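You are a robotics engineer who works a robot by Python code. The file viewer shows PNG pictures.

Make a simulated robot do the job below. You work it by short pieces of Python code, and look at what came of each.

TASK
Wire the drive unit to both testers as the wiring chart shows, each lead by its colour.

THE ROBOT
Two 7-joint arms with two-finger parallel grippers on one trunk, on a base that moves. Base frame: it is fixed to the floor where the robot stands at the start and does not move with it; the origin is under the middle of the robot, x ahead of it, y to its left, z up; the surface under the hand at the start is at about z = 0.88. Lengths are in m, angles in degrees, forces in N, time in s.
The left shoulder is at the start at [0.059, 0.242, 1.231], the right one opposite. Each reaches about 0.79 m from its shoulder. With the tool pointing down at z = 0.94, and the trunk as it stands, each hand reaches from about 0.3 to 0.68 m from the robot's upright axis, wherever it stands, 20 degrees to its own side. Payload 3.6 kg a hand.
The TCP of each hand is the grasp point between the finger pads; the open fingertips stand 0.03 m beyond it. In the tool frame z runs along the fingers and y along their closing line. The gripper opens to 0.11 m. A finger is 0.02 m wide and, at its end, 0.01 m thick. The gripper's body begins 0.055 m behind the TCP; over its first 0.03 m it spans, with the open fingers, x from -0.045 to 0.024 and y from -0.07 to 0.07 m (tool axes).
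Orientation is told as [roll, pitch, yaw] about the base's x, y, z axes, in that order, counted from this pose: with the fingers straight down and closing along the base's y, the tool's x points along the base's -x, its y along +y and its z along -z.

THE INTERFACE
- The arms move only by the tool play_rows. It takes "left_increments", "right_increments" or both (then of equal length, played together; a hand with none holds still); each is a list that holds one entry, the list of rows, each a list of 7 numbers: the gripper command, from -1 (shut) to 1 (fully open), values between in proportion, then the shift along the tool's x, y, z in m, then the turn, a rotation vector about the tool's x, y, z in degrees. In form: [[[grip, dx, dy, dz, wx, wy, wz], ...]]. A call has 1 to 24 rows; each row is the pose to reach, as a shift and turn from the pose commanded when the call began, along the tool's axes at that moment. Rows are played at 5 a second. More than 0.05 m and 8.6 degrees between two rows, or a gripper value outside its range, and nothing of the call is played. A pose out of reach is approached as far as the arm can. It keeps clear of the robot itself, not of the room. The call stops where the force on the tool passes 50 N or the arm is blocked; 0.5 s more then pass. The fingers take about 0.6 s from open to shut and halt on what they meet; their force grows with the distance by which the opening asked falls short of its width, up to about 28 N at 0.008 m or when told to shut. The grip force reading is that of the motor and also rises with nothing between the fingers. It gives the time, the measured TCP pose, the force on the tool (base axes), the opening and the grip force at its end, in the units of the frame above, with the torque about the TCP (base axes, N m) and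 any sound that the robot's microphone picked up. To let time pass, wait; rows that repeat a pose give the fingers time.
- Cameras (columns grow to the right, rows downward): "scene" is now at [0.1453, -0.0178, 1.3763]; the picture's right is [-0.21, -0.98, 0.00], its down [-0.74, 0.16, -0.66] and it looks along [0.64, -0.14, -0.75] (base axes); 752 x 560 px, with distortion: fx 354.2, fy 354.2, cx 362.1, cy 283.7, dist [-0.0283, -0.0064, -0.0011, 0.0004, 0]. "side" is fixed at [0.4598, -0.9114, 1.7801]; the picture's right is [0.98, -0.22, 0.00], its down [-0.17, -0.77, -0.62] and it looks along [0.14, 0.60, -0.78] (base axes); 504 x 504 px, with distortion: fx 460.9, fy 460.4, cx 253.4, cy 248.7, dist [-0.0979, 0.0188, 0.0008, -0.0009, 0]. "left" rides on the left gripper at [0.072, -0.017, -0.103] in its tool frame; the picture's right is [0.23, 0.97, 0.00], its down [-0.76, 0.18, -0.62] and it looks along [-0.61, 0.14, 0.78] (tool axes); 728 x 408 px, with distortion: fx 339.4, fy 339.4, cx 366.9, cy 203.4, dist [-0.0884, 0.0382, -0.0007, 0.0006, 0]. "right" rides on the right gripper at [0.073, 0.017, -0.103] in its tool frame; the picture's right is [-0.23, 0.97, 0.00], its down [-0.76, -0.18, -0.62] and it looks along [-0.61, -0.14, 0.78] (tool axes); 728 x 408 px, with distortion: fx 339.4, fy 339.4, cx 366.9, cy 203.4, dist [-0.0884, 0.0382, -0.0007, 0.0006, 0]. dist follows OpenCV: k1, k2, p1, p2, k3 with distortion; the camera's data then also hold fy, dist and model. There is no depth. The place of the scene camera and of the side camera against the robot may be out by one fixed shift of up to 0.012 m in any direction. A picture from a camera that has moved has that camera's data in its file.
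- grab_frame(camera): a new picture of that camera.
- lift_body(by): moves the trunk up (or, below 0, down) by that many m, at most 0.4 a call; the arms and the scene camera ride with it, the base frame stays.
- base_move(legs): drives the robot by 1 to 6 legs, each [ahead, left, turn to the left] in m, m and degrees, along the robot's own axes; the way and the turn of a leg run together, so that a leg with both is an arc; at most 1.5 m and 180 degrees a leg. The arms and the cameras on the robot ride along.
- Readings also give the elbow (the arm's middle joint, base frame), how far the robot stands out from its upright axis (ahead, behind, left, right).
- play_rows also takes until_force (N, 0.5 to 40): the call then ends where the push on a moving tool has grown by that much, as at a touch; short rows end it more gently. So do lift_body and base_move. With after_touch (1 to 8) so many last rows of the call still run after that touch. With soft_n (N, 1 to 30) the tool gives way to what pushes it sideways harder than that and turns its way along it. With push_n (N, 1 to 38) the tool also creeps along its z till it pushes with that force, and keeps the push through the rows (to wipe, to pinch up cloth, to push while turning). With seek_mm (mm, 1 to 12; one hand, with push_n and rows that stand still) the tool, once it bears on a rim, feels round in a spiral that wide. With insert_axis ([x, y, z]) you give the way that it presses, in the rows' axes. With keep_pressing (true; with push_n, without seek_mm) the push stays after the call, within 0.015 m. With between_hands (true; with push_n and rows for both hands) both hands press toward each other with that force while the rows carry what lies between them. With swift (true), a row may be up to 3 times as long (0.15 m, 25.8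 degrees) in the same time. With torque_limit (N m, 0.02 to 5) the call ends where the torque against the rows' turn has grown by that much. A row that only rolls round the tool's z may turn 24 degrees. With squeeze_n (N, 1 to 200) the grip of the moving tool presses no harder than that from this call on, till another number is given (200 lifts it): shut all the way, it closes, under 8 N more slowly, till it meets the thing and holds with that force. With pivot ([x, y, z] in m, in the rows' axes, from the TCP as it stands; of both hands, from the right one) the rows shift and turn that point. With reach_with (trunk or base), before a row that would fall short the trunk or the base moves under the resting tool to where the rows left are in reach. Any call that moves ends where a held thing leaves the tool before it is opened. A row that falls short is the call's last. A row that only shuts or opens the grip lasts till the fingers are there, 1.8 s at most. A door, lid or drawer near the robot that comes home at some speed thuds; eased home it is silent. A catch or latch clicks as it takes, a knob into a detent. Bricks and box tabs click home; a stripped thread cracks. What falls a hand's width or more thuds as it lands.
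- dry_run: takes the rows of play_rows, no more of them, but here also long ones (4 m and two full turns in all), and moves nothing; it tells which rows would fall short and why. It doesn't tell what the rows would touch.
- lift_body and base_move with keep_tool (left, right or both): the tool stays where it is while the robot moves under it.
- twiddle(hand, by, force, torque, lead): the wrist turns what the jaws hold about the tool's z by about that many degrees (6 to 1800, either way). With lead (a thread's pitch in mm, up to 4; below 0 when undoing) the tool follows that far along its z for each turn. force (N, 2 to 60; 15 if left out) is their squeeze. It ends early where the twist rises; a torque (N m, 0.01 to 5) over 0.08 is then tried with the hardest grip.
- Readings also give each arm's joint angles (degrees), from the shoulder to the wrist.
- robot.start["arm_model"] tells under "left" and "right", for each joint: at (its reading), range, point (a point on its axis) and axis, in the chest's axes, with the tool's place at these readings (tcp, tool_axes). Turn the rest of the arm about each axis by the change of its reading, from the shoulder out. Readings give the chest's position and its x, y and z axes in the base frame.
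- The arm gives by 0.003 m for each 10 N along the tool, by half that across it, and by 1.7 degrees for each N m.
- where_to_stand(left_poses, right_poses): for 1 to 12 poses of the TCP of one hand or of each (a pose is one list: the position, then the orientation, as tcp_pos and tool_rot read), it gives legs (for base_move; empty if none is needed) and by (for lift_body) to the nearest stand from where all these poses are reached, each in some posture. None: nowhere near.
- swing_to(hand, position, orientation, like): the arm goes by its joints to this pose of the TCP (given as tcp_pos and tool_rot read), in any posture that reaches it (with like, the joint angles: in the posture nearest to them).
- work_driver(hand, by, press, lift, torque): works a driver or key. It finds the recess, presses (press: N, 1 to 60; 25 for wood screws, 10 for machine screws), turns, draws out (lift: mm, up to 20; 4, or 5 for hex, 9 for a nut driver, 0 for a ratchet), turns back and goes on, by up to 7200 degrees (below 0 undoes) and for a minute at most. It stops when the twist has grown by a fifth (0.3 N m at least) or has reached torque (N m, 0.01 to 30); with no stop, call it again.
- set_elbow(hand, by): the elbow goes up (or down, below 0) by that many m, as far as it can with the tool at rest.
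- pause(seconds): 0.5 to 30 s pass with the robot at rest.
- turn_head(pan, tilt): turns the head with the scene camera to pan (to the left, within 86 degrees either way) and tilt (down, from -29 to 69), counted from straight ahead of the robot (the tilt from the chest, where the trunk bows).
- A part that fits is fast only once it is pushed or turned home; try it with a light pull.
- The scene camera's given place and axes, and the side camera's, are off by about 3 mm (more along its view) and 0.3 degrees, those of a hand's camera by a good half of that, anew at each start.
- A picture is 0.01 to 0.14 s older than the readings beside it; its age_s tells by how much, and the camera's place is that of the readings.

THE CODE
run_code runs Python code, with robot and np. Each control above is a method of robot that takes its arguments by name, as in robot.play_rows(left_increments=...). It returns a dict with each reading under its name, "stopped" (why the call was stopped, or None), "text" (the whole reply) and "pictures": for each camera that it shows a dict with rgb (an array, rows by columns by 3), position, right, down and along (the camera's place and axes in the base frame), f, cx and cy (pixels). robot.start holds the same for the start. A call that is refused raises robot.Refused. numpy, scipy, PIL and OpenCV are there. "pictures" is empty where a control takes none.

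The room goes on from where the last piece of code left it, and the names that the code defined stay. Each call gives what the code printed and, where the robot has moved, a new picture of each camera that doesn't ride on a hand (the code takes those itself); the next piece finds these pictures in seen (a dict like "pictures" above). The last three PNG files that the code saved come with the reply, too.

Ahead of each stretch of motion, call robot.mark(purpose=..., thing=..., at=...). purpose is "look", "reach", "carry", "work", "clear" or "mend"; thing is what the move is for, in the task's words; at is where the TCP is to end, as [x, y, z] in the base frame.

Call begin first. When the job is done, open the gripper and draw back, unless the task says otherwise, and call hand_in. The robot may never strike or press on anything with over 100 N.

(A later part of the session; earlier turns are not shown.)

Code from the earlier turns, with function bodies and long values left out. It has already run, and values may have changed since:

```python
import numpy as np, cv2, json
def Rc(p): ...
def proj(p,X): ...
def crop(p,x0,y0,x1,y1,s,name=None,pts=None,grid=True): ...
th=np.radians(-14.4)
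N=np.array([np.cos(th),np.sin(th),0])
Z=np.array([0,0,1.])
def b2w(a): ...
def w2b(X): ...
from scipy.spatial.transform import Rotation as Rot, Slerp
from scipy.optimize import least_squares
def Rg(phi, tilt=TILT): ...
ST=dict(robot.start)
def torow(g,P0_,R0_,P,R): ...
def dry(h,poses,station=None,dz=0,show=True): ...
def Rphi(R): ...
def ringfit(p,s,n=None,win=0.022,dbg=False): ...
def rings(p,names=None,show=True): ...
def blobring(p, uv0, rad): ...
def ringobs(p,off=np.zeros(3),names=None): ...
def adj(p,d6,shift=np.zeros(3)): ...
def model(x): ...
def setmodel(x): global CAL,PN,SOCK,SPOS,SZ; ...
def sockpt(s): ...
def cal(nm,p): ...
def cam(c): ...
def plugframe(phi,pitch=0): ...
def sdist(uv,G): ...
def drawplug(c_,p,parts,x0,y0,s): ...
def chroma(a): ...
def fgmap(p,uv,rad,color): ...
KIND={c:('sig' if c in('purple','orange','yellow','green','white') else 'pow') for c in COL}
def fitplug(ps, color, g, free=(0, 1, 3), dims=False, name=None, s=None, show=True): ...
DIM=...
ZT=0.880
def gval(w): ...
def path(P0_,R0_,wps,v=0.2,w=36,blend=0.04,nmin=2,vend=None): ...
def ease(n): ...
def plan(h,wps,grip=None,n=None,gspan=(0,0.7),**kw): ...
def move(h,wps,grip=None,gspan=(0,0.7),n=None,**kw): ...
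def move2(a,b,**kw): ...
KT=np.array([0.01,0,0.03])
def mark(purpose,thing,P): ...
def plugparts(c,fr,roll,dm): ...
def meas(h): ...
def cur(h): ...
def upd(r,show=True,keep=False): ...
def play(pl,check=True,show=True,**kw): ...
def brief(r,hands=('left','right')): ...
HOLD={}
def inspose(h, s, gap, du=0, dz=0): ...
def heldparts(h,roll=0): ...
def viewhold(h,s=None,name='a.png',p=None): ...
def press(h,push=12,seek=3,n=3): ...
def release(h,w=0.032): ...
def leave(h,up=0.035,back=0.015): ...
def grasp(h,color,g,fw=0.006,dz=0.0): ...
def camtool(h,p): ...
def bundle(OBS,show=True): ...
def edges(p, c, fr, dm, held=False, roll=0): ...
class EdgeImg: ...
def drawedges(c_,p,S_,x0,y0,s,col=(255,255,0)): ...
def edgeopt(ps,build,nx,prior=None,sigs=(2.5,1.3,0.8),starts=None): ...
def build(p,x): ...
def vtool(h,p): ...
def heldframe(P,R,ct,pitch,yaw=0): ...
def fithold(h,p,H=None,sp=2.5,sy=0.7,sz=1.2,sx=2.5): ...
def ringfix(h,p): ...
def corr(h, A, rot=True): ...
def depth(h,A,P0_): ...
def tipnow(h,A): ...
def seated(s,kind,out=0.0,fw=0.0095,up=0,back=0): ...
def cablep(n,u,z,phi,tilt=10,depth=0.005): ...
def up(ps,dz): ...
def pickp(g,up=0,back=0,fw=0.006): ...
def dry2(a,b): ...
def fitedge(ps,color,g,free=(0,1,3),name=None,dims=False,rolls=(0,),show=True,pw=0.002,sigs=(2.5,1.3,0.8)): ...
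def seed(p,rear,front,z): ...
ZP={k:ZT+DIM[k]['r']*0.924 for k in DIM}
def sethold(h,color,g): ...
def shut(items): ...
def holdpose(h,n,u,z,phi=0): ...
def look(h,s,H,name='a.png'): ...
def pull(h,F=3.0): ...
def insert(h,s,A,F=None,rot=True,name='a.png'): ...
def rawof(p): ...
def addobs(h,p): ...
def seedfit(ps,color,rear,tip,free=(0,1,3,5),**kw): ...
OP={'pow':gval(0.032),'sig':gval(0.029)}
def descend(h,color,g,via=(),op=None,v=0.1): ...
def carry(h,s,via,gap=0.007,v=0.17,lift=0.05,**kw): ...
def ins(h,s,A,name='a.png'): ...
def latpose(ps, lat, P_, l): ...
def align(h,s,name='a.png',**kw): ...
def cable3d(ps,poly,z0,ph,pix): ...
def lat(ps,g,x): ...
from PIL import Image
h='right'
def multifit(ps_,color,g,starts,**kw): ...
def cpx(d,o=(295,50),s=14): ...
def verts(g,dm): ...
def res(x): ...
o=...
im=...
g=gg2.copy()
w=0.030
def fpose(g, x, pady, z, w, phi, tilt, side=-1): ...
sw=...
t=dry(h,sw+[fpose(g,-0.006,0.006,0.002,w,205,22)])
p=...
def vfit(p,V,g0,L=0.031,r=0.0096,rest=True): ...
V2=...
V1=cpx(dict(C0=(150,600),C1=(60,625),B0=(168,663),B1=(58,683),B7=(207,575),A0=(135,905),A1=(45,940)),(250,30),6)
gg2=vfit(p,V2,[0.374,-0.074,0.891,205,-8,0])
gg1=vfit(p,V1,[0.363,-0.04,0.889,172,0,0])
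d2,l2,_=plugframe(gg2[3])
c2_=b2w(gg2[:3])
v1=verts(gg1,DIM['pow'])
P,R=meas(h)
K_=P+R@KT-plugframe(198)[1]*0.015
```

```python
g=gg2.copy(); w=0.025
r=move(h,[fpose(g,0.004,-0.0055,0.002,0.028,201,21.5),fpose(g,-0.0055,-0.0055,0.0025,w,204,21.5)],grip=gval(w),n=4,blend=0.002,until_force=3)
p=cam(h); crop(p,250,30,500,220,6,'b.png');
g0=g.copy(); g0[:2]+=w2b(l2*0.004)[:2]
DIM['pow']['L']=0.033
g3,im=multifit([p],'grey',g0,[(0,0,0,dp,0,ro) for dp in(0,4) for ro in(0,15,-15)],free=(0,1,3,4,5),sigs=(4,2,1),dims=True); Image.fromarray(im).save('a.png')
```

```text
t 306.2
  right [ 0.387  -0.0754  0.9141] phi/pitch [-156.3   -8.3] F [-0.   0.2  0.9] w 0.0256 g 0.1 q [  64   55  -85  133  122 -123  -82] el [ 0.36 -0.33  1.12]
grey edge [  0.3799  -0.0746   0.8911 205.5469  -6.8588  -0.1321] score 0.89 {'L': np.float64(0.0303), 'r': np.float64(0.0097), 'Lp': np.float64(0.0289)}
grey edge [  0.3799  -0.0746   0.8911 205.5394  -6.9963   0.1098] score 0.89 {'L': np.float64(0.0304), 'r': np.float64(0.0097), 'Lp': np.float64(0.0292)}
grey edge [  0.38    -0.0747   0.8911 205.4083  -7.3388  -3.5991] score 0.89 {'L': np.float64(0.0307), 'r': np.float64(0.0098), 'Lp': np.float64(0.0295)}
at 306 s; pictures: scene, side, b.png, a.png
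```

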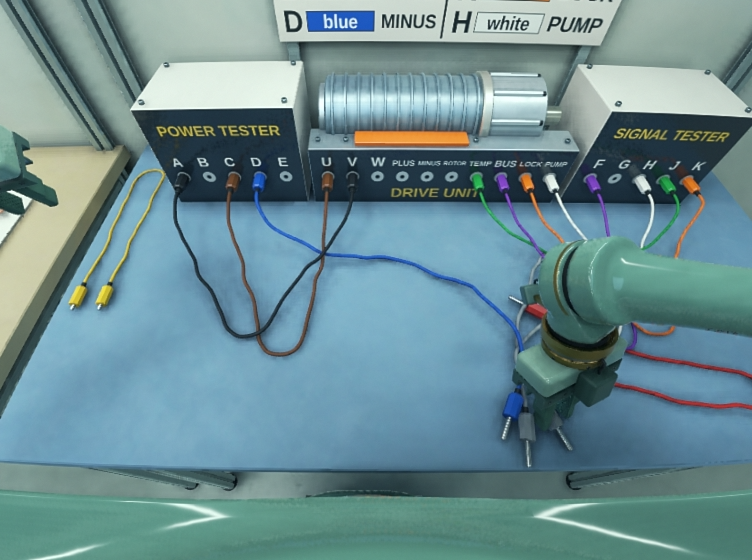

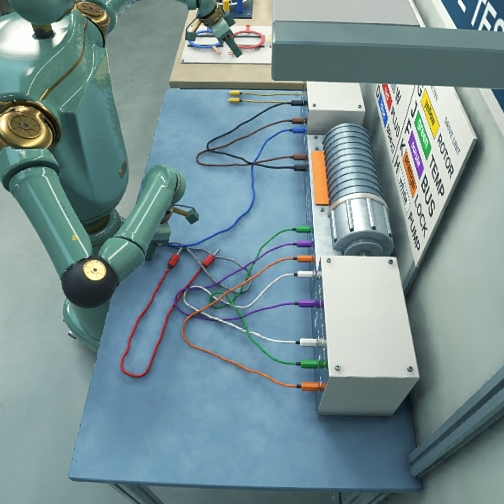

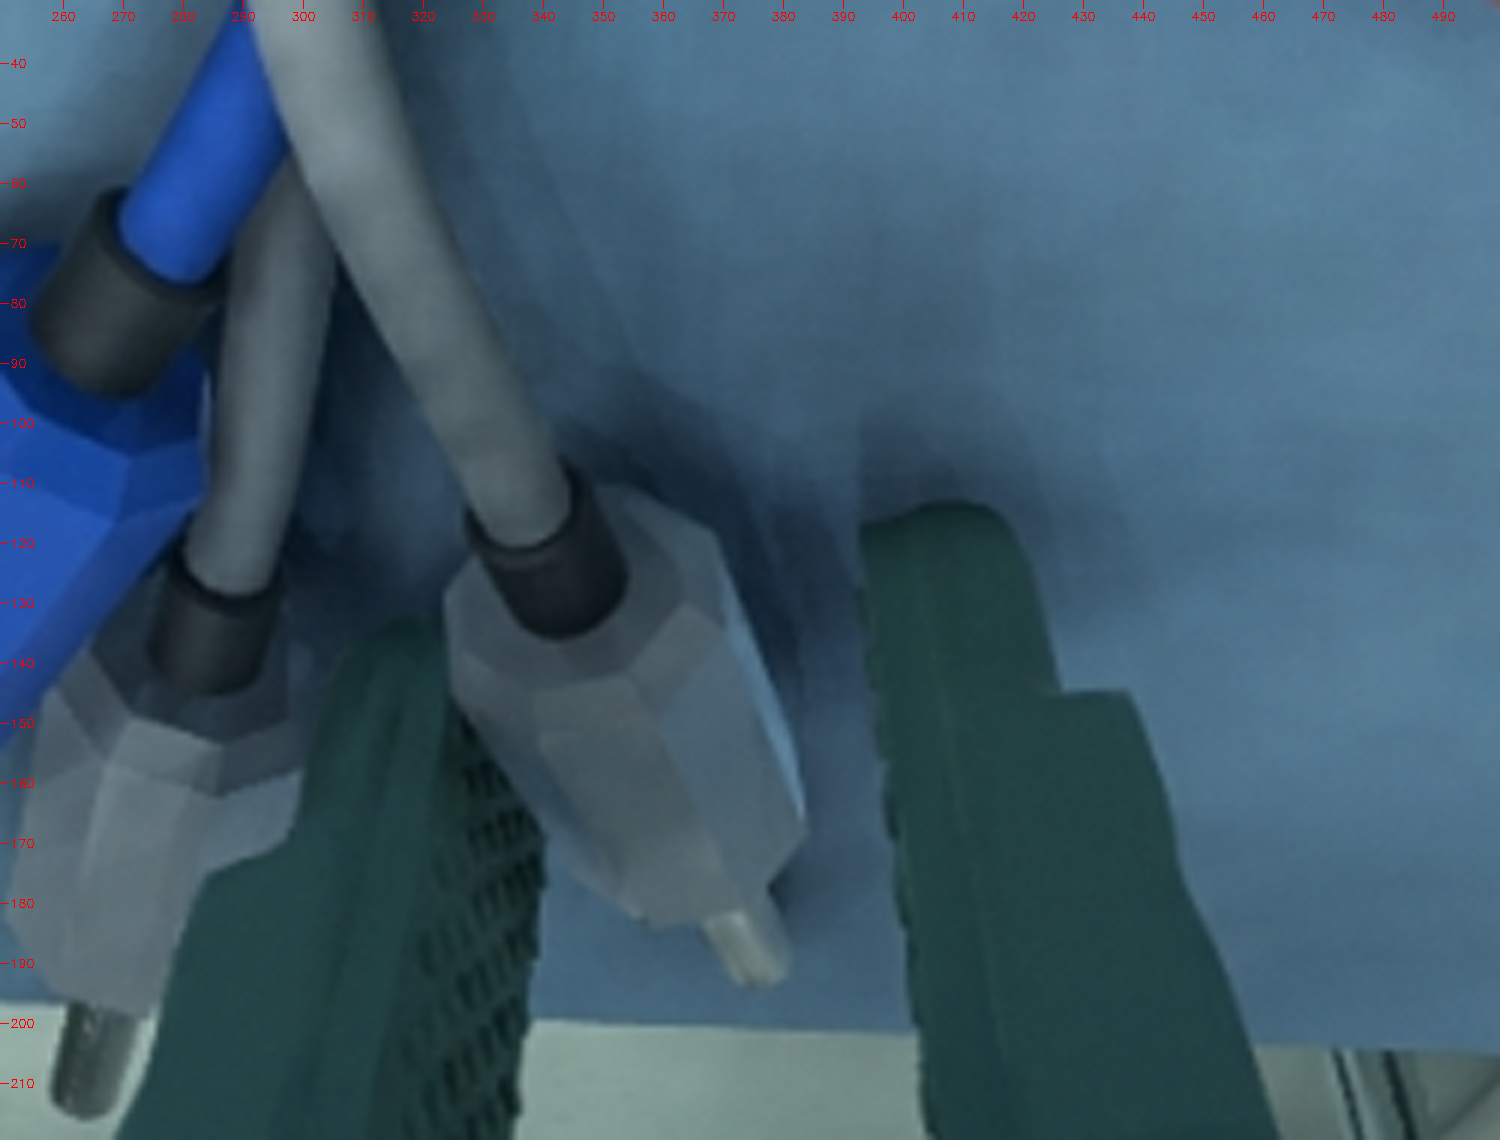

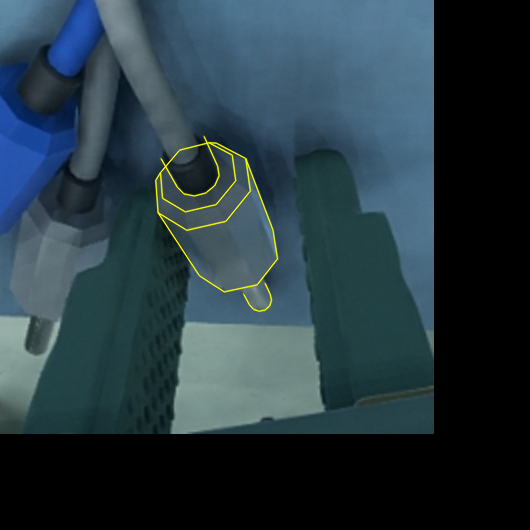

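```python
DIM['gry']=dict(DIM['pow']); DIM['gry'].update(L=0.0305,r=0.0095,Lp=0.030,rb=0.0038); KIND['grey']='gry'; ZP['gry']=ZP['pow']; OP['gry']=OP['pow']
g=g3.copy()
r=move(h,[fpose(g,-0.0085,-0.0080,0.003,0.025,205,22.5)],n=2,show=False)
p=cam(h)
g3,im=multifit([p],'grey',g,[(0,0,0,dp,0,ro) for dp in(0,3) for ro in(0,15,-15)],free=(0,1,3,4,5),sigs=(4,2,1)); Image.fromarray(im).save('a.png')
P,R=meas(h); d2=plugframe(g3[3],g3[4])[0]; print('front clearance mm',1000*((b2w(g3[:3])+d2*0.01525)-(P+R@np.array([-0.01,0,0.03])))@d2)
if ((b2w(g3[:3])+d2*0.01525)-(P+R@np.array([-0.01,0,0.03])))@d2>0.003:
    shut([(h,'grey',g3)])
p=cam(h); crop(p,200,0,520,240,4.5,'b.png');
```

```text
grey edge [  0.3817  -0.075    0.8911 205.412   -8.6425  -0.2442] score 0.86
grey edge [  0.3817  -0.0751   0.8911 205.4174  -8.588    0.5143] score 0.86
grey edge [  0.3817  -0.0751   0.8911 205.3993  -8.5748  -0.2257] score 0.86
front clearance mm 3.965311857006825
t 308.2
  right [ 0.3916 -0.0751  0.9152] phi/pitch [-155.2   -7.9] F [-0.7  0.2 -0.3] w 0.017 g 28.1 q [  64   54  -85  132  124 -124  -83] el [ 0.37 -0.32  1.12]
right hold fwd/up 0.0122 -0.0227
at 308 s; pictures: scene, side, a.png, b.png
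```

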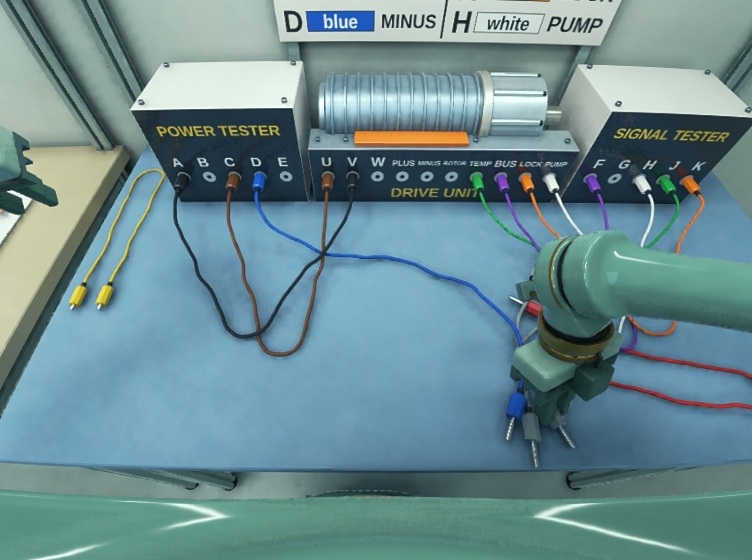

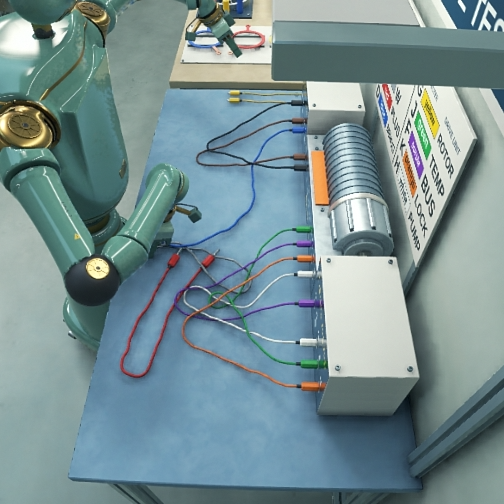

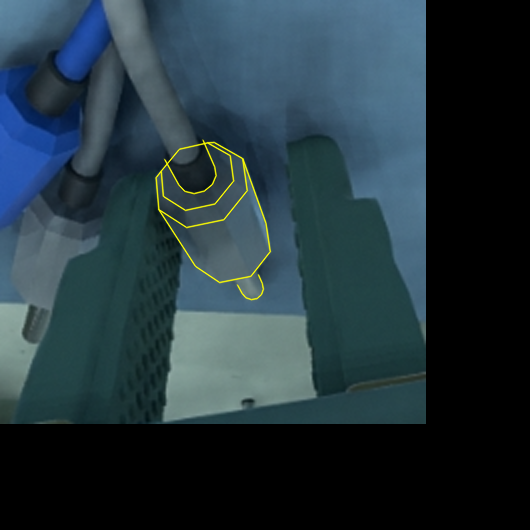

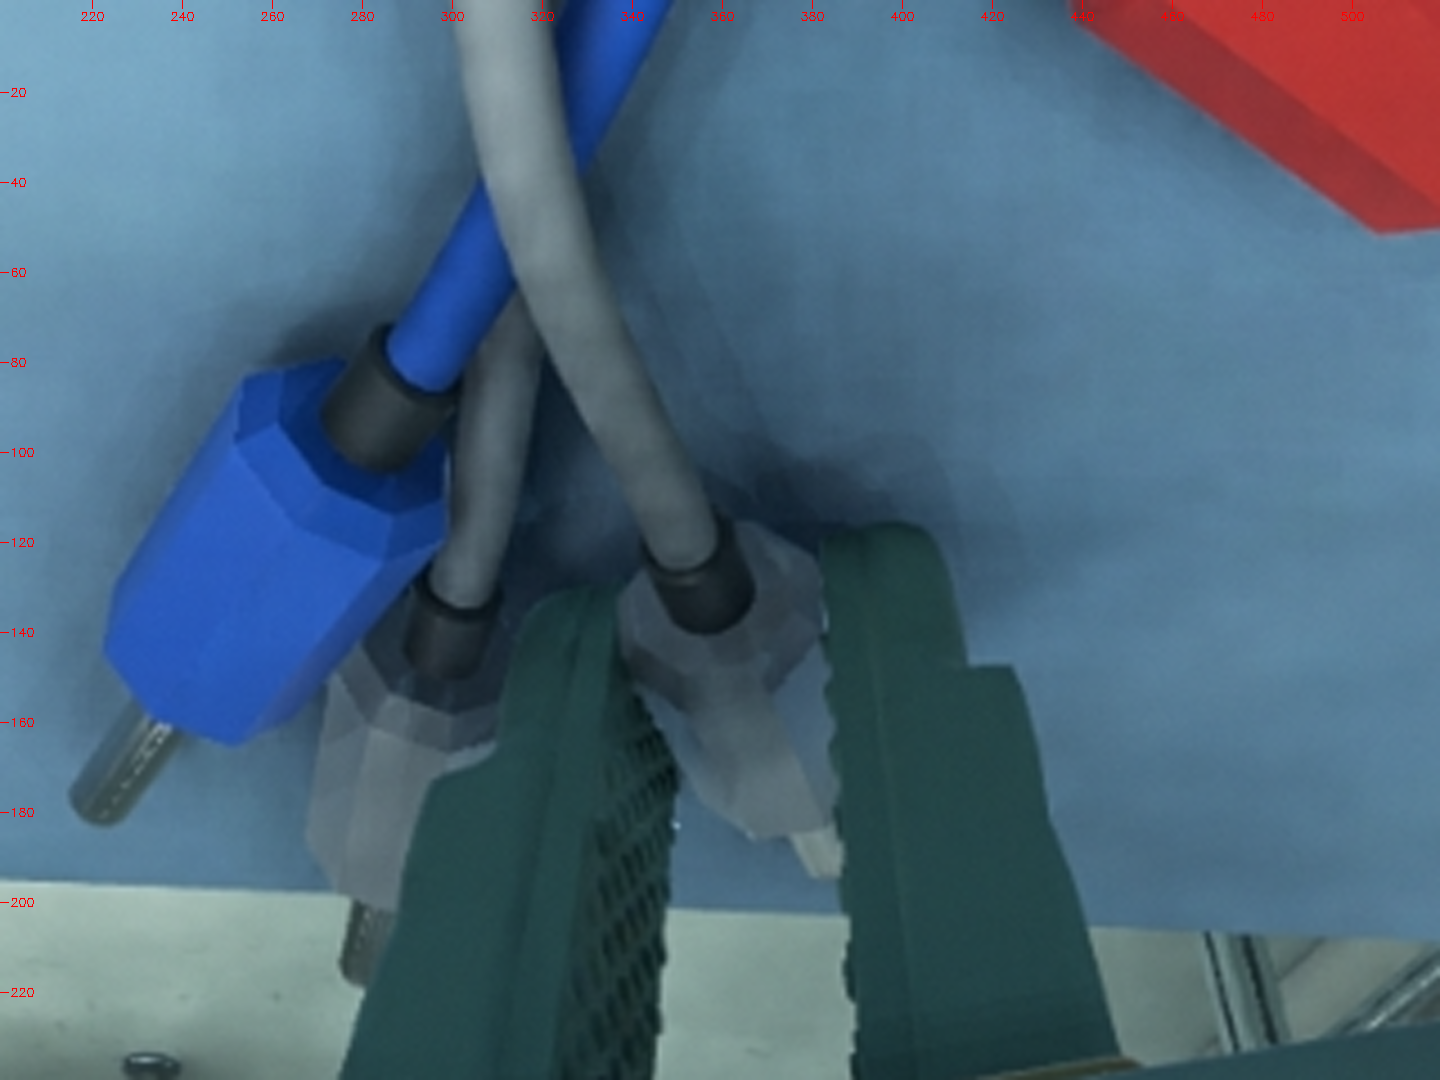

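```python
s='W'; P,R=cur(h); tg=inspose(h,s,0.008); mark('carry','grey lead to W',tg[0])
wps=[(P+Z*0.045+N*0.008,R),holdpose(h,0.43,0.02,0.965,155),holdpose(h,0.51,0.10,1.0,95),holdpose(h,0.61,0.135,1.0,35),inspose(h,s,0.035,dz=0.012),tg]
r=move(h,wps,v=0.17,w=40,blend=0.04)
A=align(h,s)
ps=cam('scene'); crop(ps,230,170,700,480,3,'b.png');
```

```text
t 315.2
  right [0.7109 0.139  0.9639] phi/pitch [-0.1 -0.2] F [-0.  -0.2 -0.6] w 0.017 g 27.7 q [ 84  13 -91  83  76 -91 103] el [ 0.5  -0.12  1.16]
rings ['MINUS', 'ROTOR'] shift [-0.7  0.5 -0.2] res 0.18
held: fwd 0.0081 up -0.0206 lat 0.0002 pitch 0.1 yaw 0.4 score 0.92
socket - tip [gap,u,z] mm [ 7.9 -1.2 -1. ] plug yaw/pitch [ 0.4 -0.1]
at 315 s; pictures: scene, side, a.png, b.png
```

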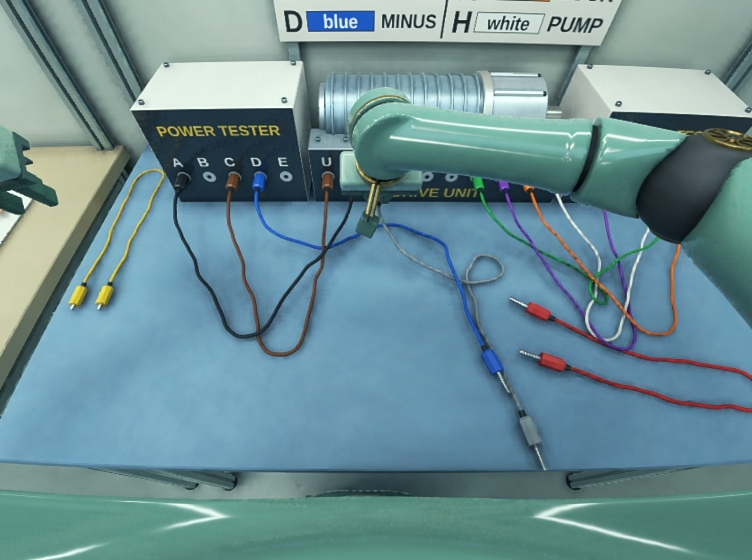

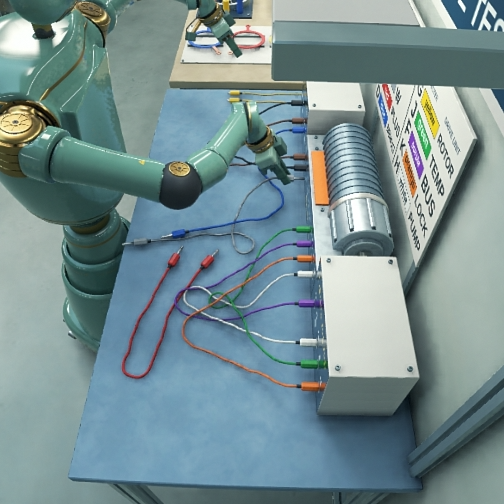

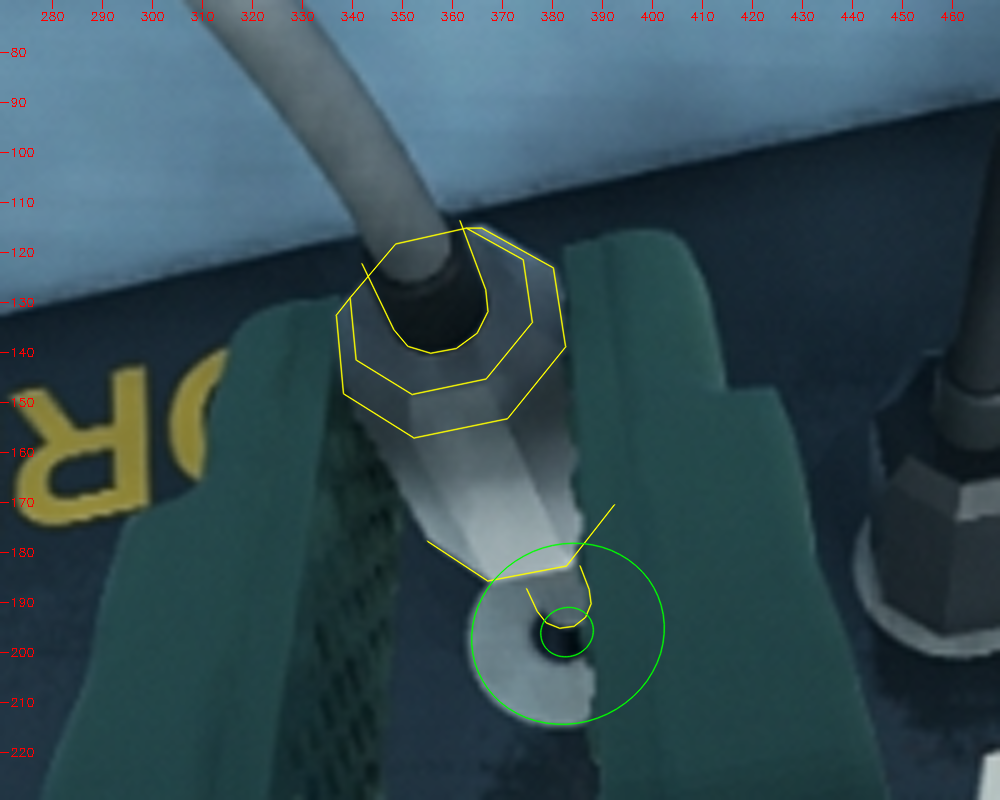

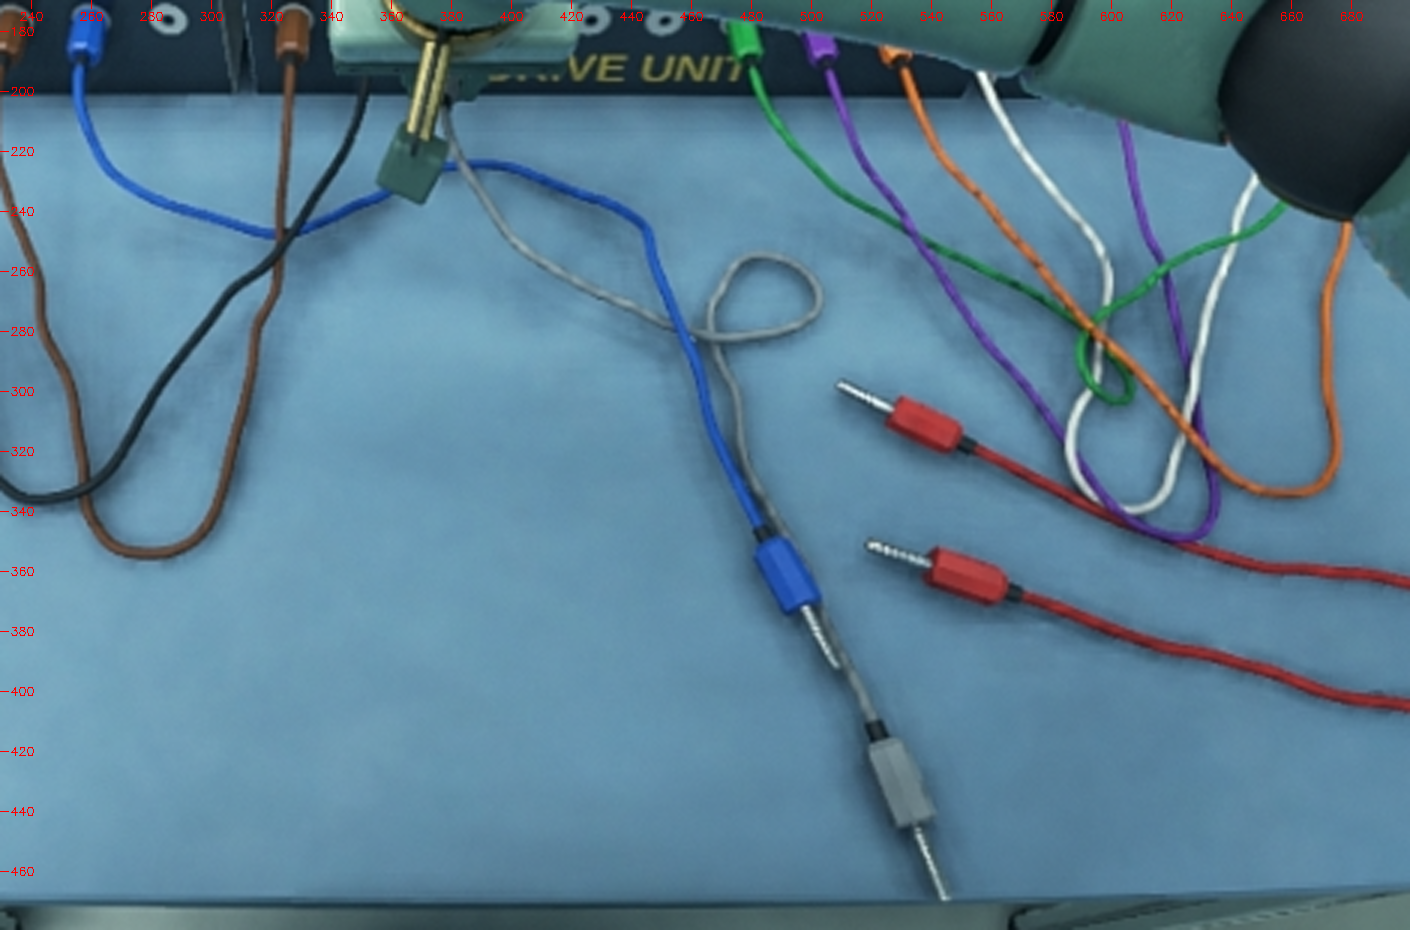

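```python
def ins(h,s,A,name='a.png'):
    rot=abs(A['ang'][1])>1.5 or abs(A['ang'][0])>1.5
    return insert(h,s,A,F=20 if A['H']['kind']=='sig' else 24,rot=rot,name=name)
A['e']=A['e']+np.array([0,-0.0002,0.0002])
ok=ins(h,s,A); print(ok)
ps=cam('scene'); crop(ps,330,170,700,480,3.5,'b.png');
```

```text
t 319.4
  right [0.7465 0.1387 0.9646] phi/pitch [ 0.3 -0.9] F [-6.4 -0.8  0.1] w 0.0169 g 27.9 q [ 84   9 -89  72  77 -87  93] el [ 0.5  -0.11  1.16]
  > heard: snap
  > stopped in row 19 (right hand): the force on the tool changed by as much as was asked; the commanded pose now lies on the row's line, as far along as the tool got
depth 27.4 mm
pull: moved 0.6 mm F [ 2.4  2.  -1. ] []
rings ['MINUS', 'ROTOR'] shift [-0.   0.9 -0.2] res 0.08
OK
True
at 320 s; pictures: scene, side, a.png, b.png
```

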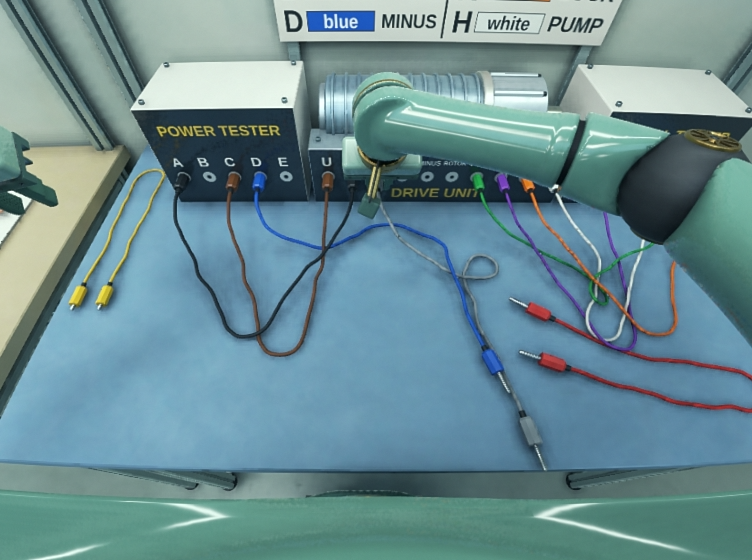

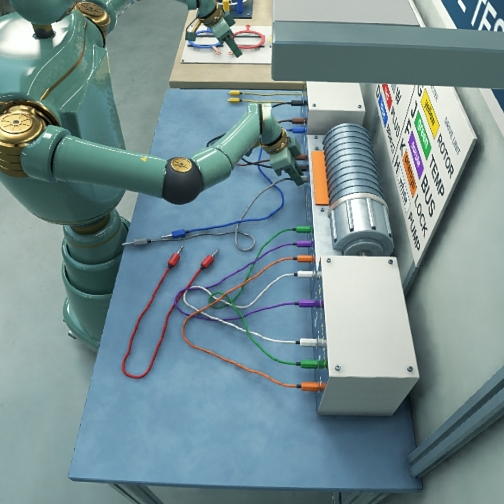

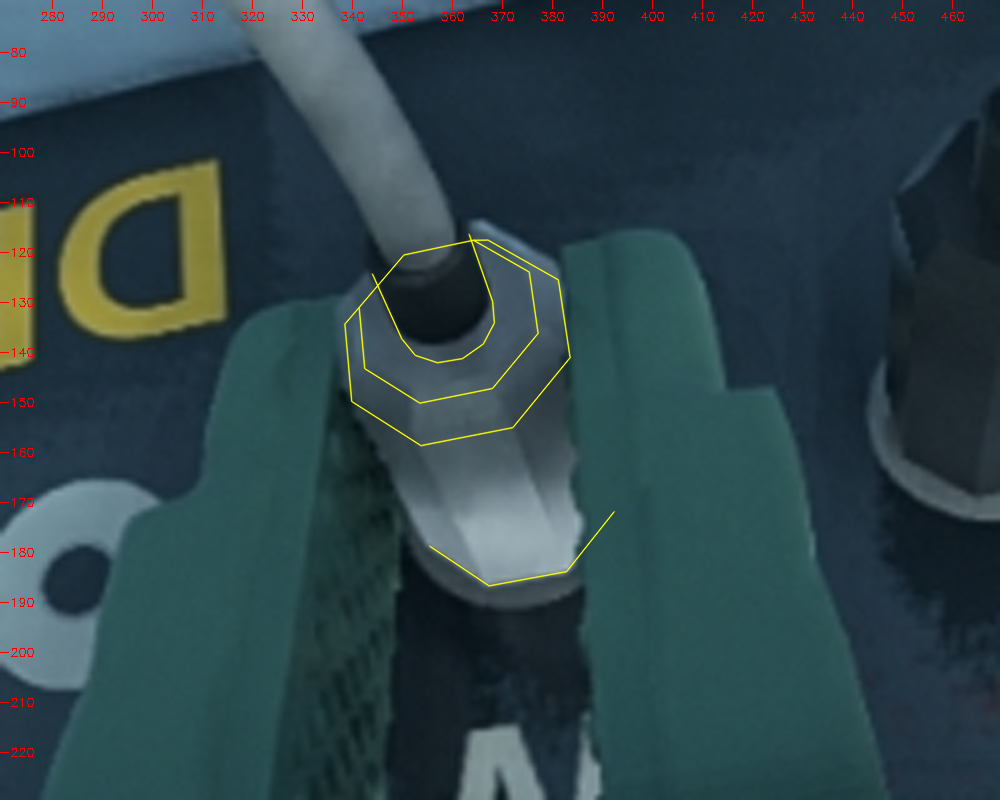

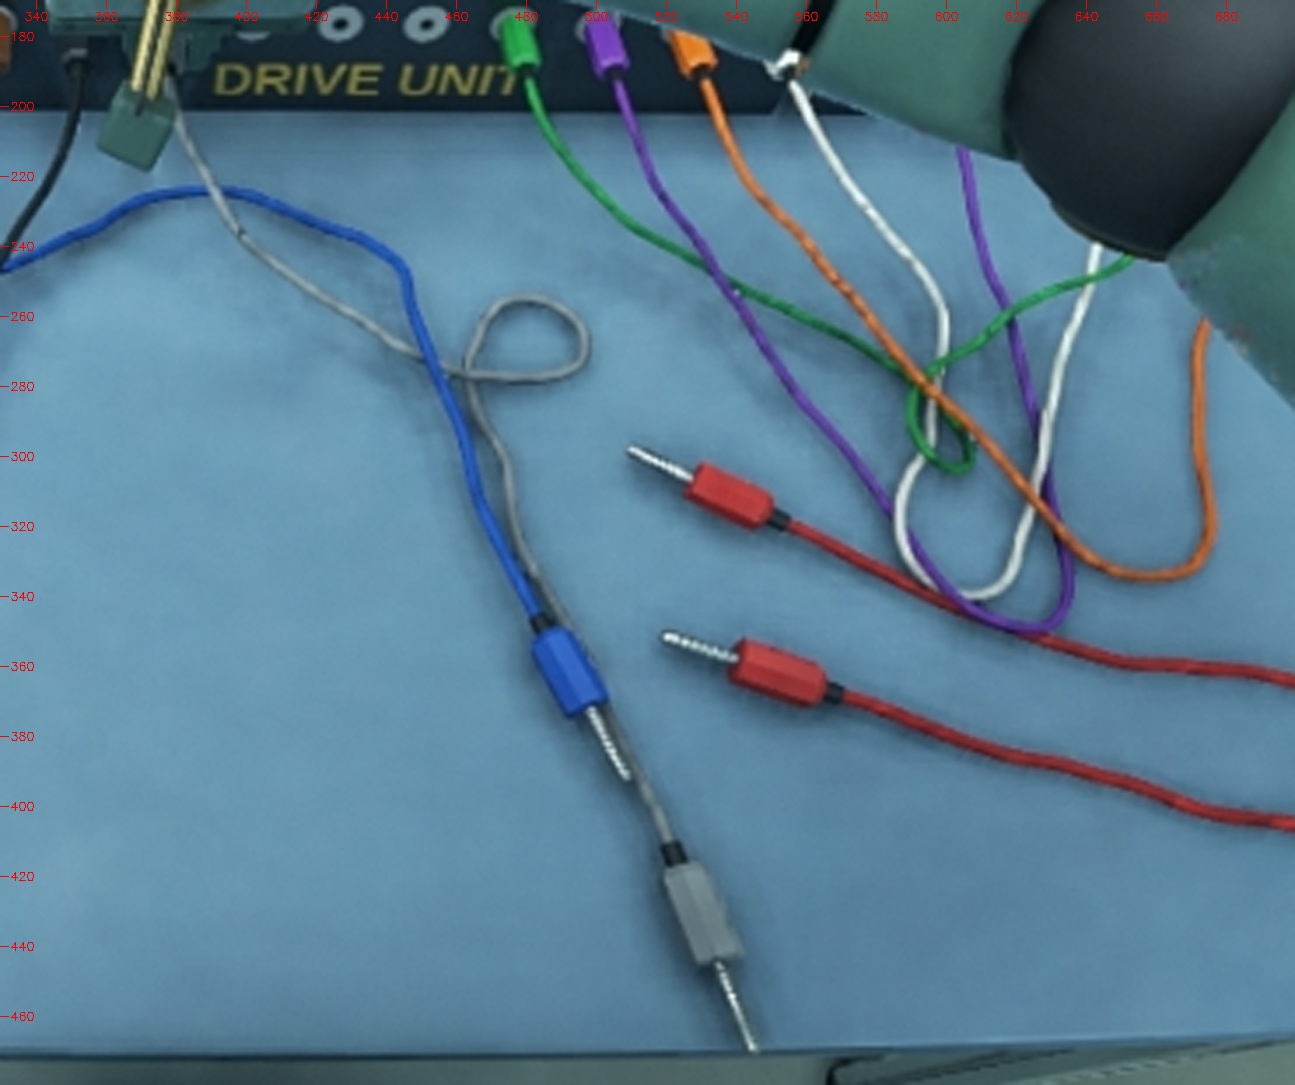

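```python
gb1,im=seedfit([ps],'blue',(483,345),(509,392)); gb1[3]%=360
g=gb1.copy(); h='right'
wps=[leave(h,.05,.025),(b2w([0.60,0.08,1.04]),Rg(70,25)),(b2w([0.51,0.02,1.01]),Rg(140,25)),pickp(g,0.05,0.02)]
t=dry(h,wps+[pickp(g)])
if 'every' in t:
    mark('clear','grey lead',wps[0][0]); release(h,0.028); HOLD.pop(h,None)
    mark('reach','blue lead',pickp(g)[0])
    r=move(h,wps,v=0.22,w=41,grip=gval(0.034))
    p=cam(h); ps=cam('scene')
    g,im=multifit([p],'blue',g,[(0,0,dz,0,pt,ro) for dz,pt in((0,0),(0.002,-7)) for ro in(0,15,-15)],free=(0,1,3,4,5),sigs=(4,2,1)); Image.fromarray(im).save('a.png'); crop(p,250,0,500,190,6,'b.png');
```

```text
seed [   0.4556   -0.0165    0.8888 -161.5788    0.        0.    ]
blue edge [   0.4549   -0.0165    0.8888 -161.7049    0.       -2.454 ] score 1.04 
right hand would fall short: row 4, 5 (row 4: joint 7 at its end (1 is at the shoulder); short by 0.028 m and 139.0 degrees; another posture of the arm reaches the last pose; with reach_with the robot looks for a place from which the rows are in reach)
at 320 s; pictures: scene, side
```

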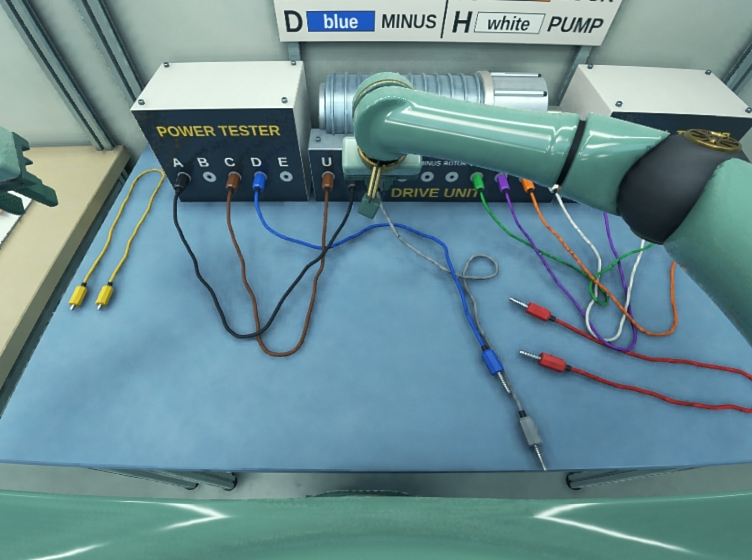

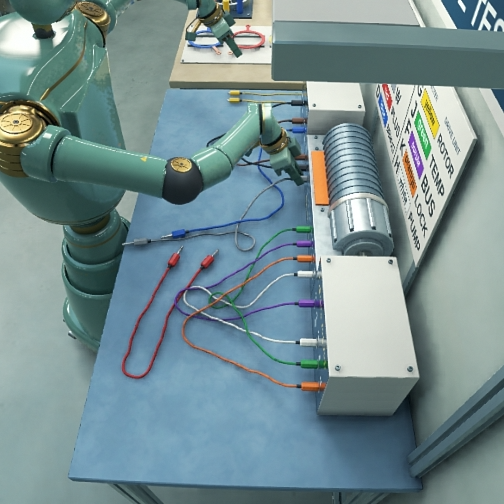

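```python
def unwrap(rows):
    prev=np.zeros(3)
    for r_ in rows:
        v=np.array(r_[4:7]); a=np.linalg.norm(v)
        if a>1e-6:
            alt=v*(1-360/a)
            if np.linalg.norm(alt-prev)<np.linalg.norm(v-prev): v=alt
        r_[4:7]=[float(x) for x in v]; prev=v
    return rows
def dry(h,poses,station=None,dz=0,show=True):
    P0_,R0_=cur(h); rows=[]
    bx,by,bh=ST['robot x, y, heading']
    for P,R in poses:
        if station is not None:
            sp=b2w([station[0],station[1],0]); sh=np.degrees(th)+(station[2] if len(station)>2 else 0)
            Q=Rot.from_euler('z',bh-sh,degrees=True).as_matrix()
            P=Q@(P-sp)+np.array([bx,by,-dz]); R=Q@R
        rows.append(list(torow(1,P0_,R0_,P,R)))
    try: t=robot.dry_run(**{h+'_increments':[unwrap(rows)]})['text']
    except robot.Refused as e: t='REFUSED '+str(e)
    if show: print(t)
    return t
t=dry(h,wps+[pickp(g)])
if 'every' in t:
    mark('clear','grey lead',wps[0][0]); release(h,0.028); HOLD.pop(h,None)
    mark('reach','blue lead',pickp(g)[0])
    r=move(h,wps,v=0.22,w=41,grip=gval(0.034))
    p=cam(h); ps=cam('scene')
    g,im=multifit([p],'blue',g,[(0,0,dz,0,pt,ro) for dz,pt in((0,0),(0.002,-7)) for ro in(0,15,-15)],free=(0,1,3,4,5),sigs=(4,2,1)); Image.fromarray(im).save('a.png'); crop(p,250,0,500,190,6,'b.png');
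```

```text
every row is in reach
t 327.2
  right [ 0.4866 -0.0066  0.9589] phi/pitch [-161.7   -0.3] F [-1.   0.2 -0.4] w 0.033 g 0.1 q [  77   35  -84  106  148 -136  -74] el [ 0.45 -0.24  1.14]
blue edge [  0.4513  -0.0162   0.8888 198.1947  -1.1245  13.253 ] score 0.96
blue edge [  0.4513  -0.0162   0.8888 198.1523  -1.1829  13.1791] score 0.96
blue edge [  0.4536  -0.0157   0.8908 198.1111  -1.9157  12.7096] score 0.96
at 327 s; pictures: scene, side, a.png, b.png
```

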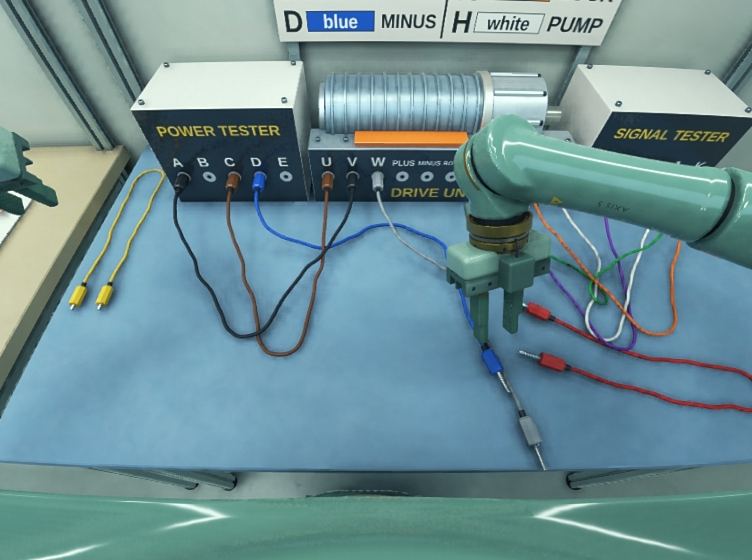

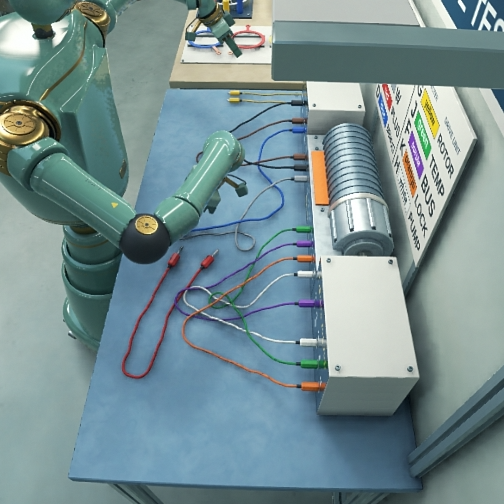

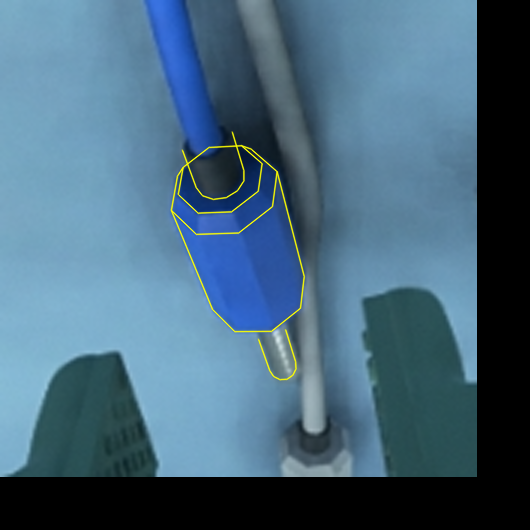

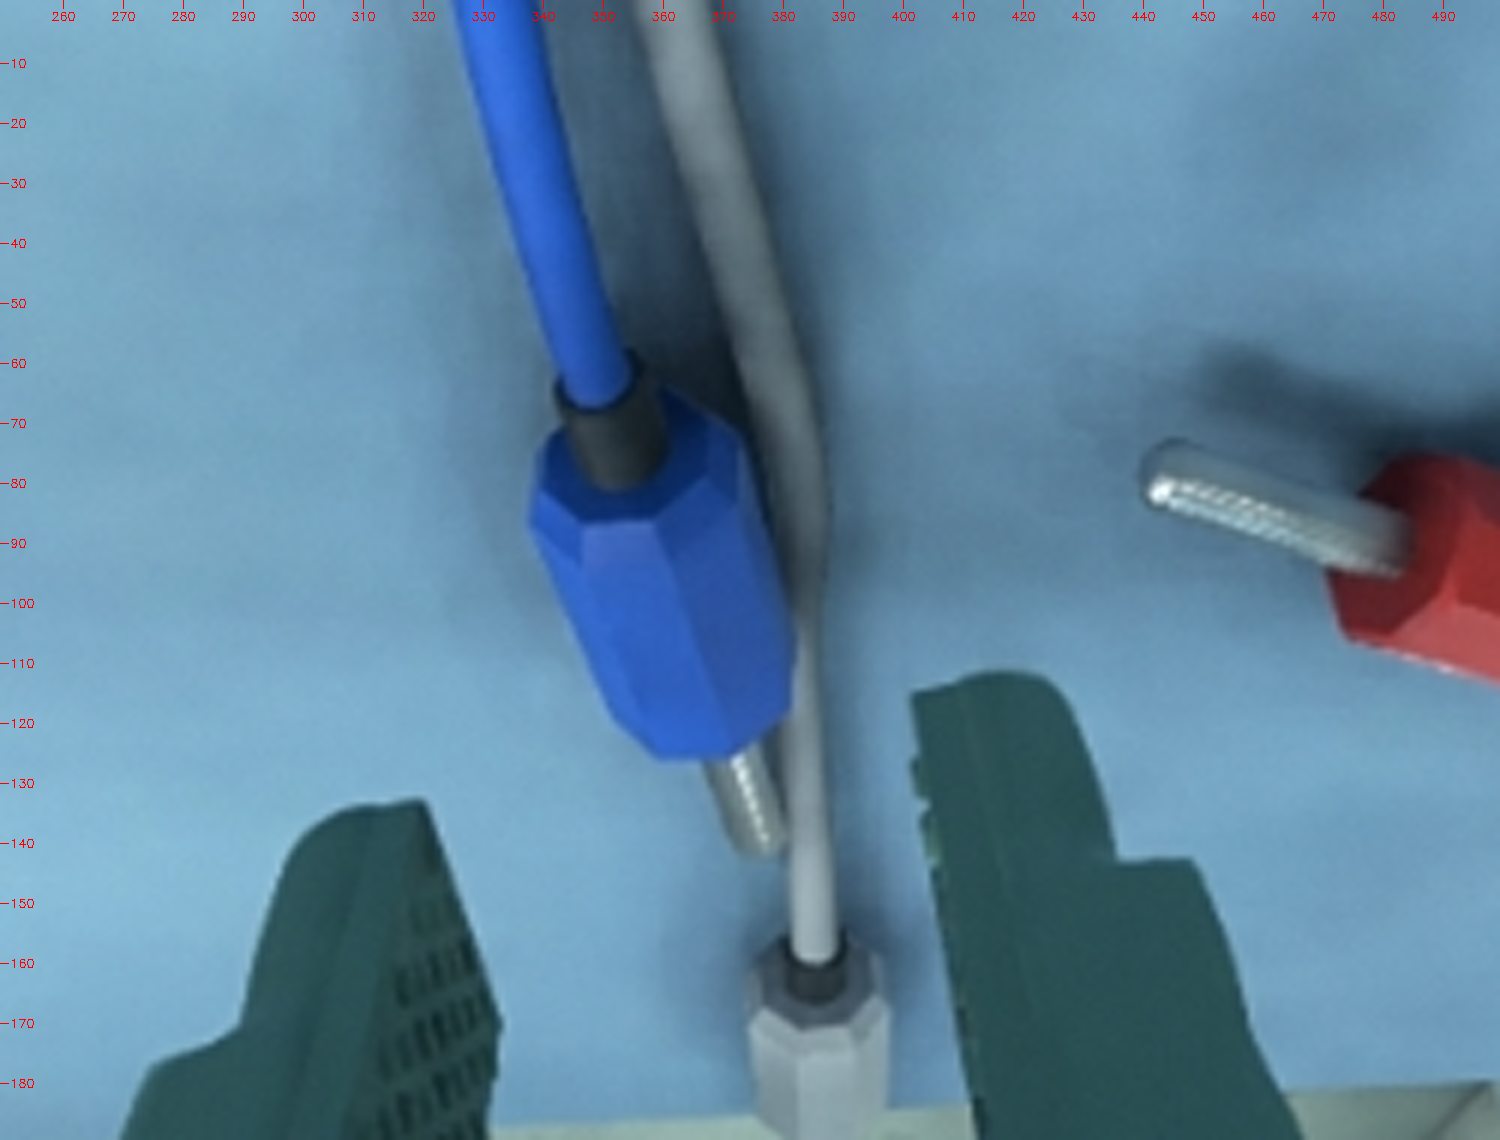

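```python
w=0.030; ph=g[3]
sw=[fpose(g,-0.008,0.0125,0.030,w,ph,30,1),fpose(g,-0.0055,0.0115,0.0085,w,ph,30,1),fpose(g,-0.0055,-0.004,0.0075,w,ph-2,30,1),fpose(g,-0.0065,-0.0085,0.002,w,ph-4,30,1)]
r=move(h,[sw[0],up(sw[1],0.004)],v=0.1,grip=gval(w),blend=0.01,show=False)
r=move(h,sw[1:],n=5,blend=0.002,until_force=3)
p=cam(h); crop(p,250,30,500,220,6,'b.png');
g0=g.copy(); g0[:2]+=w2b(plugframe(g[3])[1]*-0.017)[:2]; g0[3]-=5
g3,im=multifit([p],'blue',g0,[(0,0,0,dp,0,ro) for dp in(0,-5) for ro in(0,15,-15)],free=(0,1,3,4,5),sigs=(4,2,1)); Image.fromarray(im).save('a.png')
def rel(h,g,color):
    P,R=meas(h); d,l,w_=plugframe(g[3],g[4]); c=b2w(g[:3]); L=DIM[KIND[color]]['L']
    print('corner x,y,z mm',np.round(1000*np.array([(P+R@KT-c)@d,(P+R@KT-c)@l,(P+R@KT)[2]-ZT]),1),'front clearance %.1f'%(1000*((c+d*L/2)-(P+R@np.array([-0.01,0,0.03])))@d),'dphi %.1f'%((Rphi(R)[0]-g[3]+180)%360-180),'dpitch %.1f'%(Rphi(R)[1]-g[4]))
rel(h,g3,'blue')
```

```text
t 329.9
  right [0.4587 0.0108 0.9104] phi/pitch [-165.8   -0.1] F [-0.   0.5 -0.1] w 0.03 g 0.1 q [  68   34  -84  107  137 -130  -72] el [ 0.44 -0.23  1.1 ]
blue edge [  0.4475   0.0029   0.8888 192.0855  -0.3759   5.0476] score 0.83
blue edge [  0.4475   0.0029   0.8888 191.8604  -0.4475  45.0172] score 0.83
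blue edge [  0.4475   0.0029   0.8888 191.8563  -0.4255  -0.0257] score 0.83
corner x,y,z mm [-6.3 -5.1 -0.6] front clearance 5.5 dphi 2.1 dpitch 0.3
at 330 s; pictures: scene, side, b.png, a.png
```

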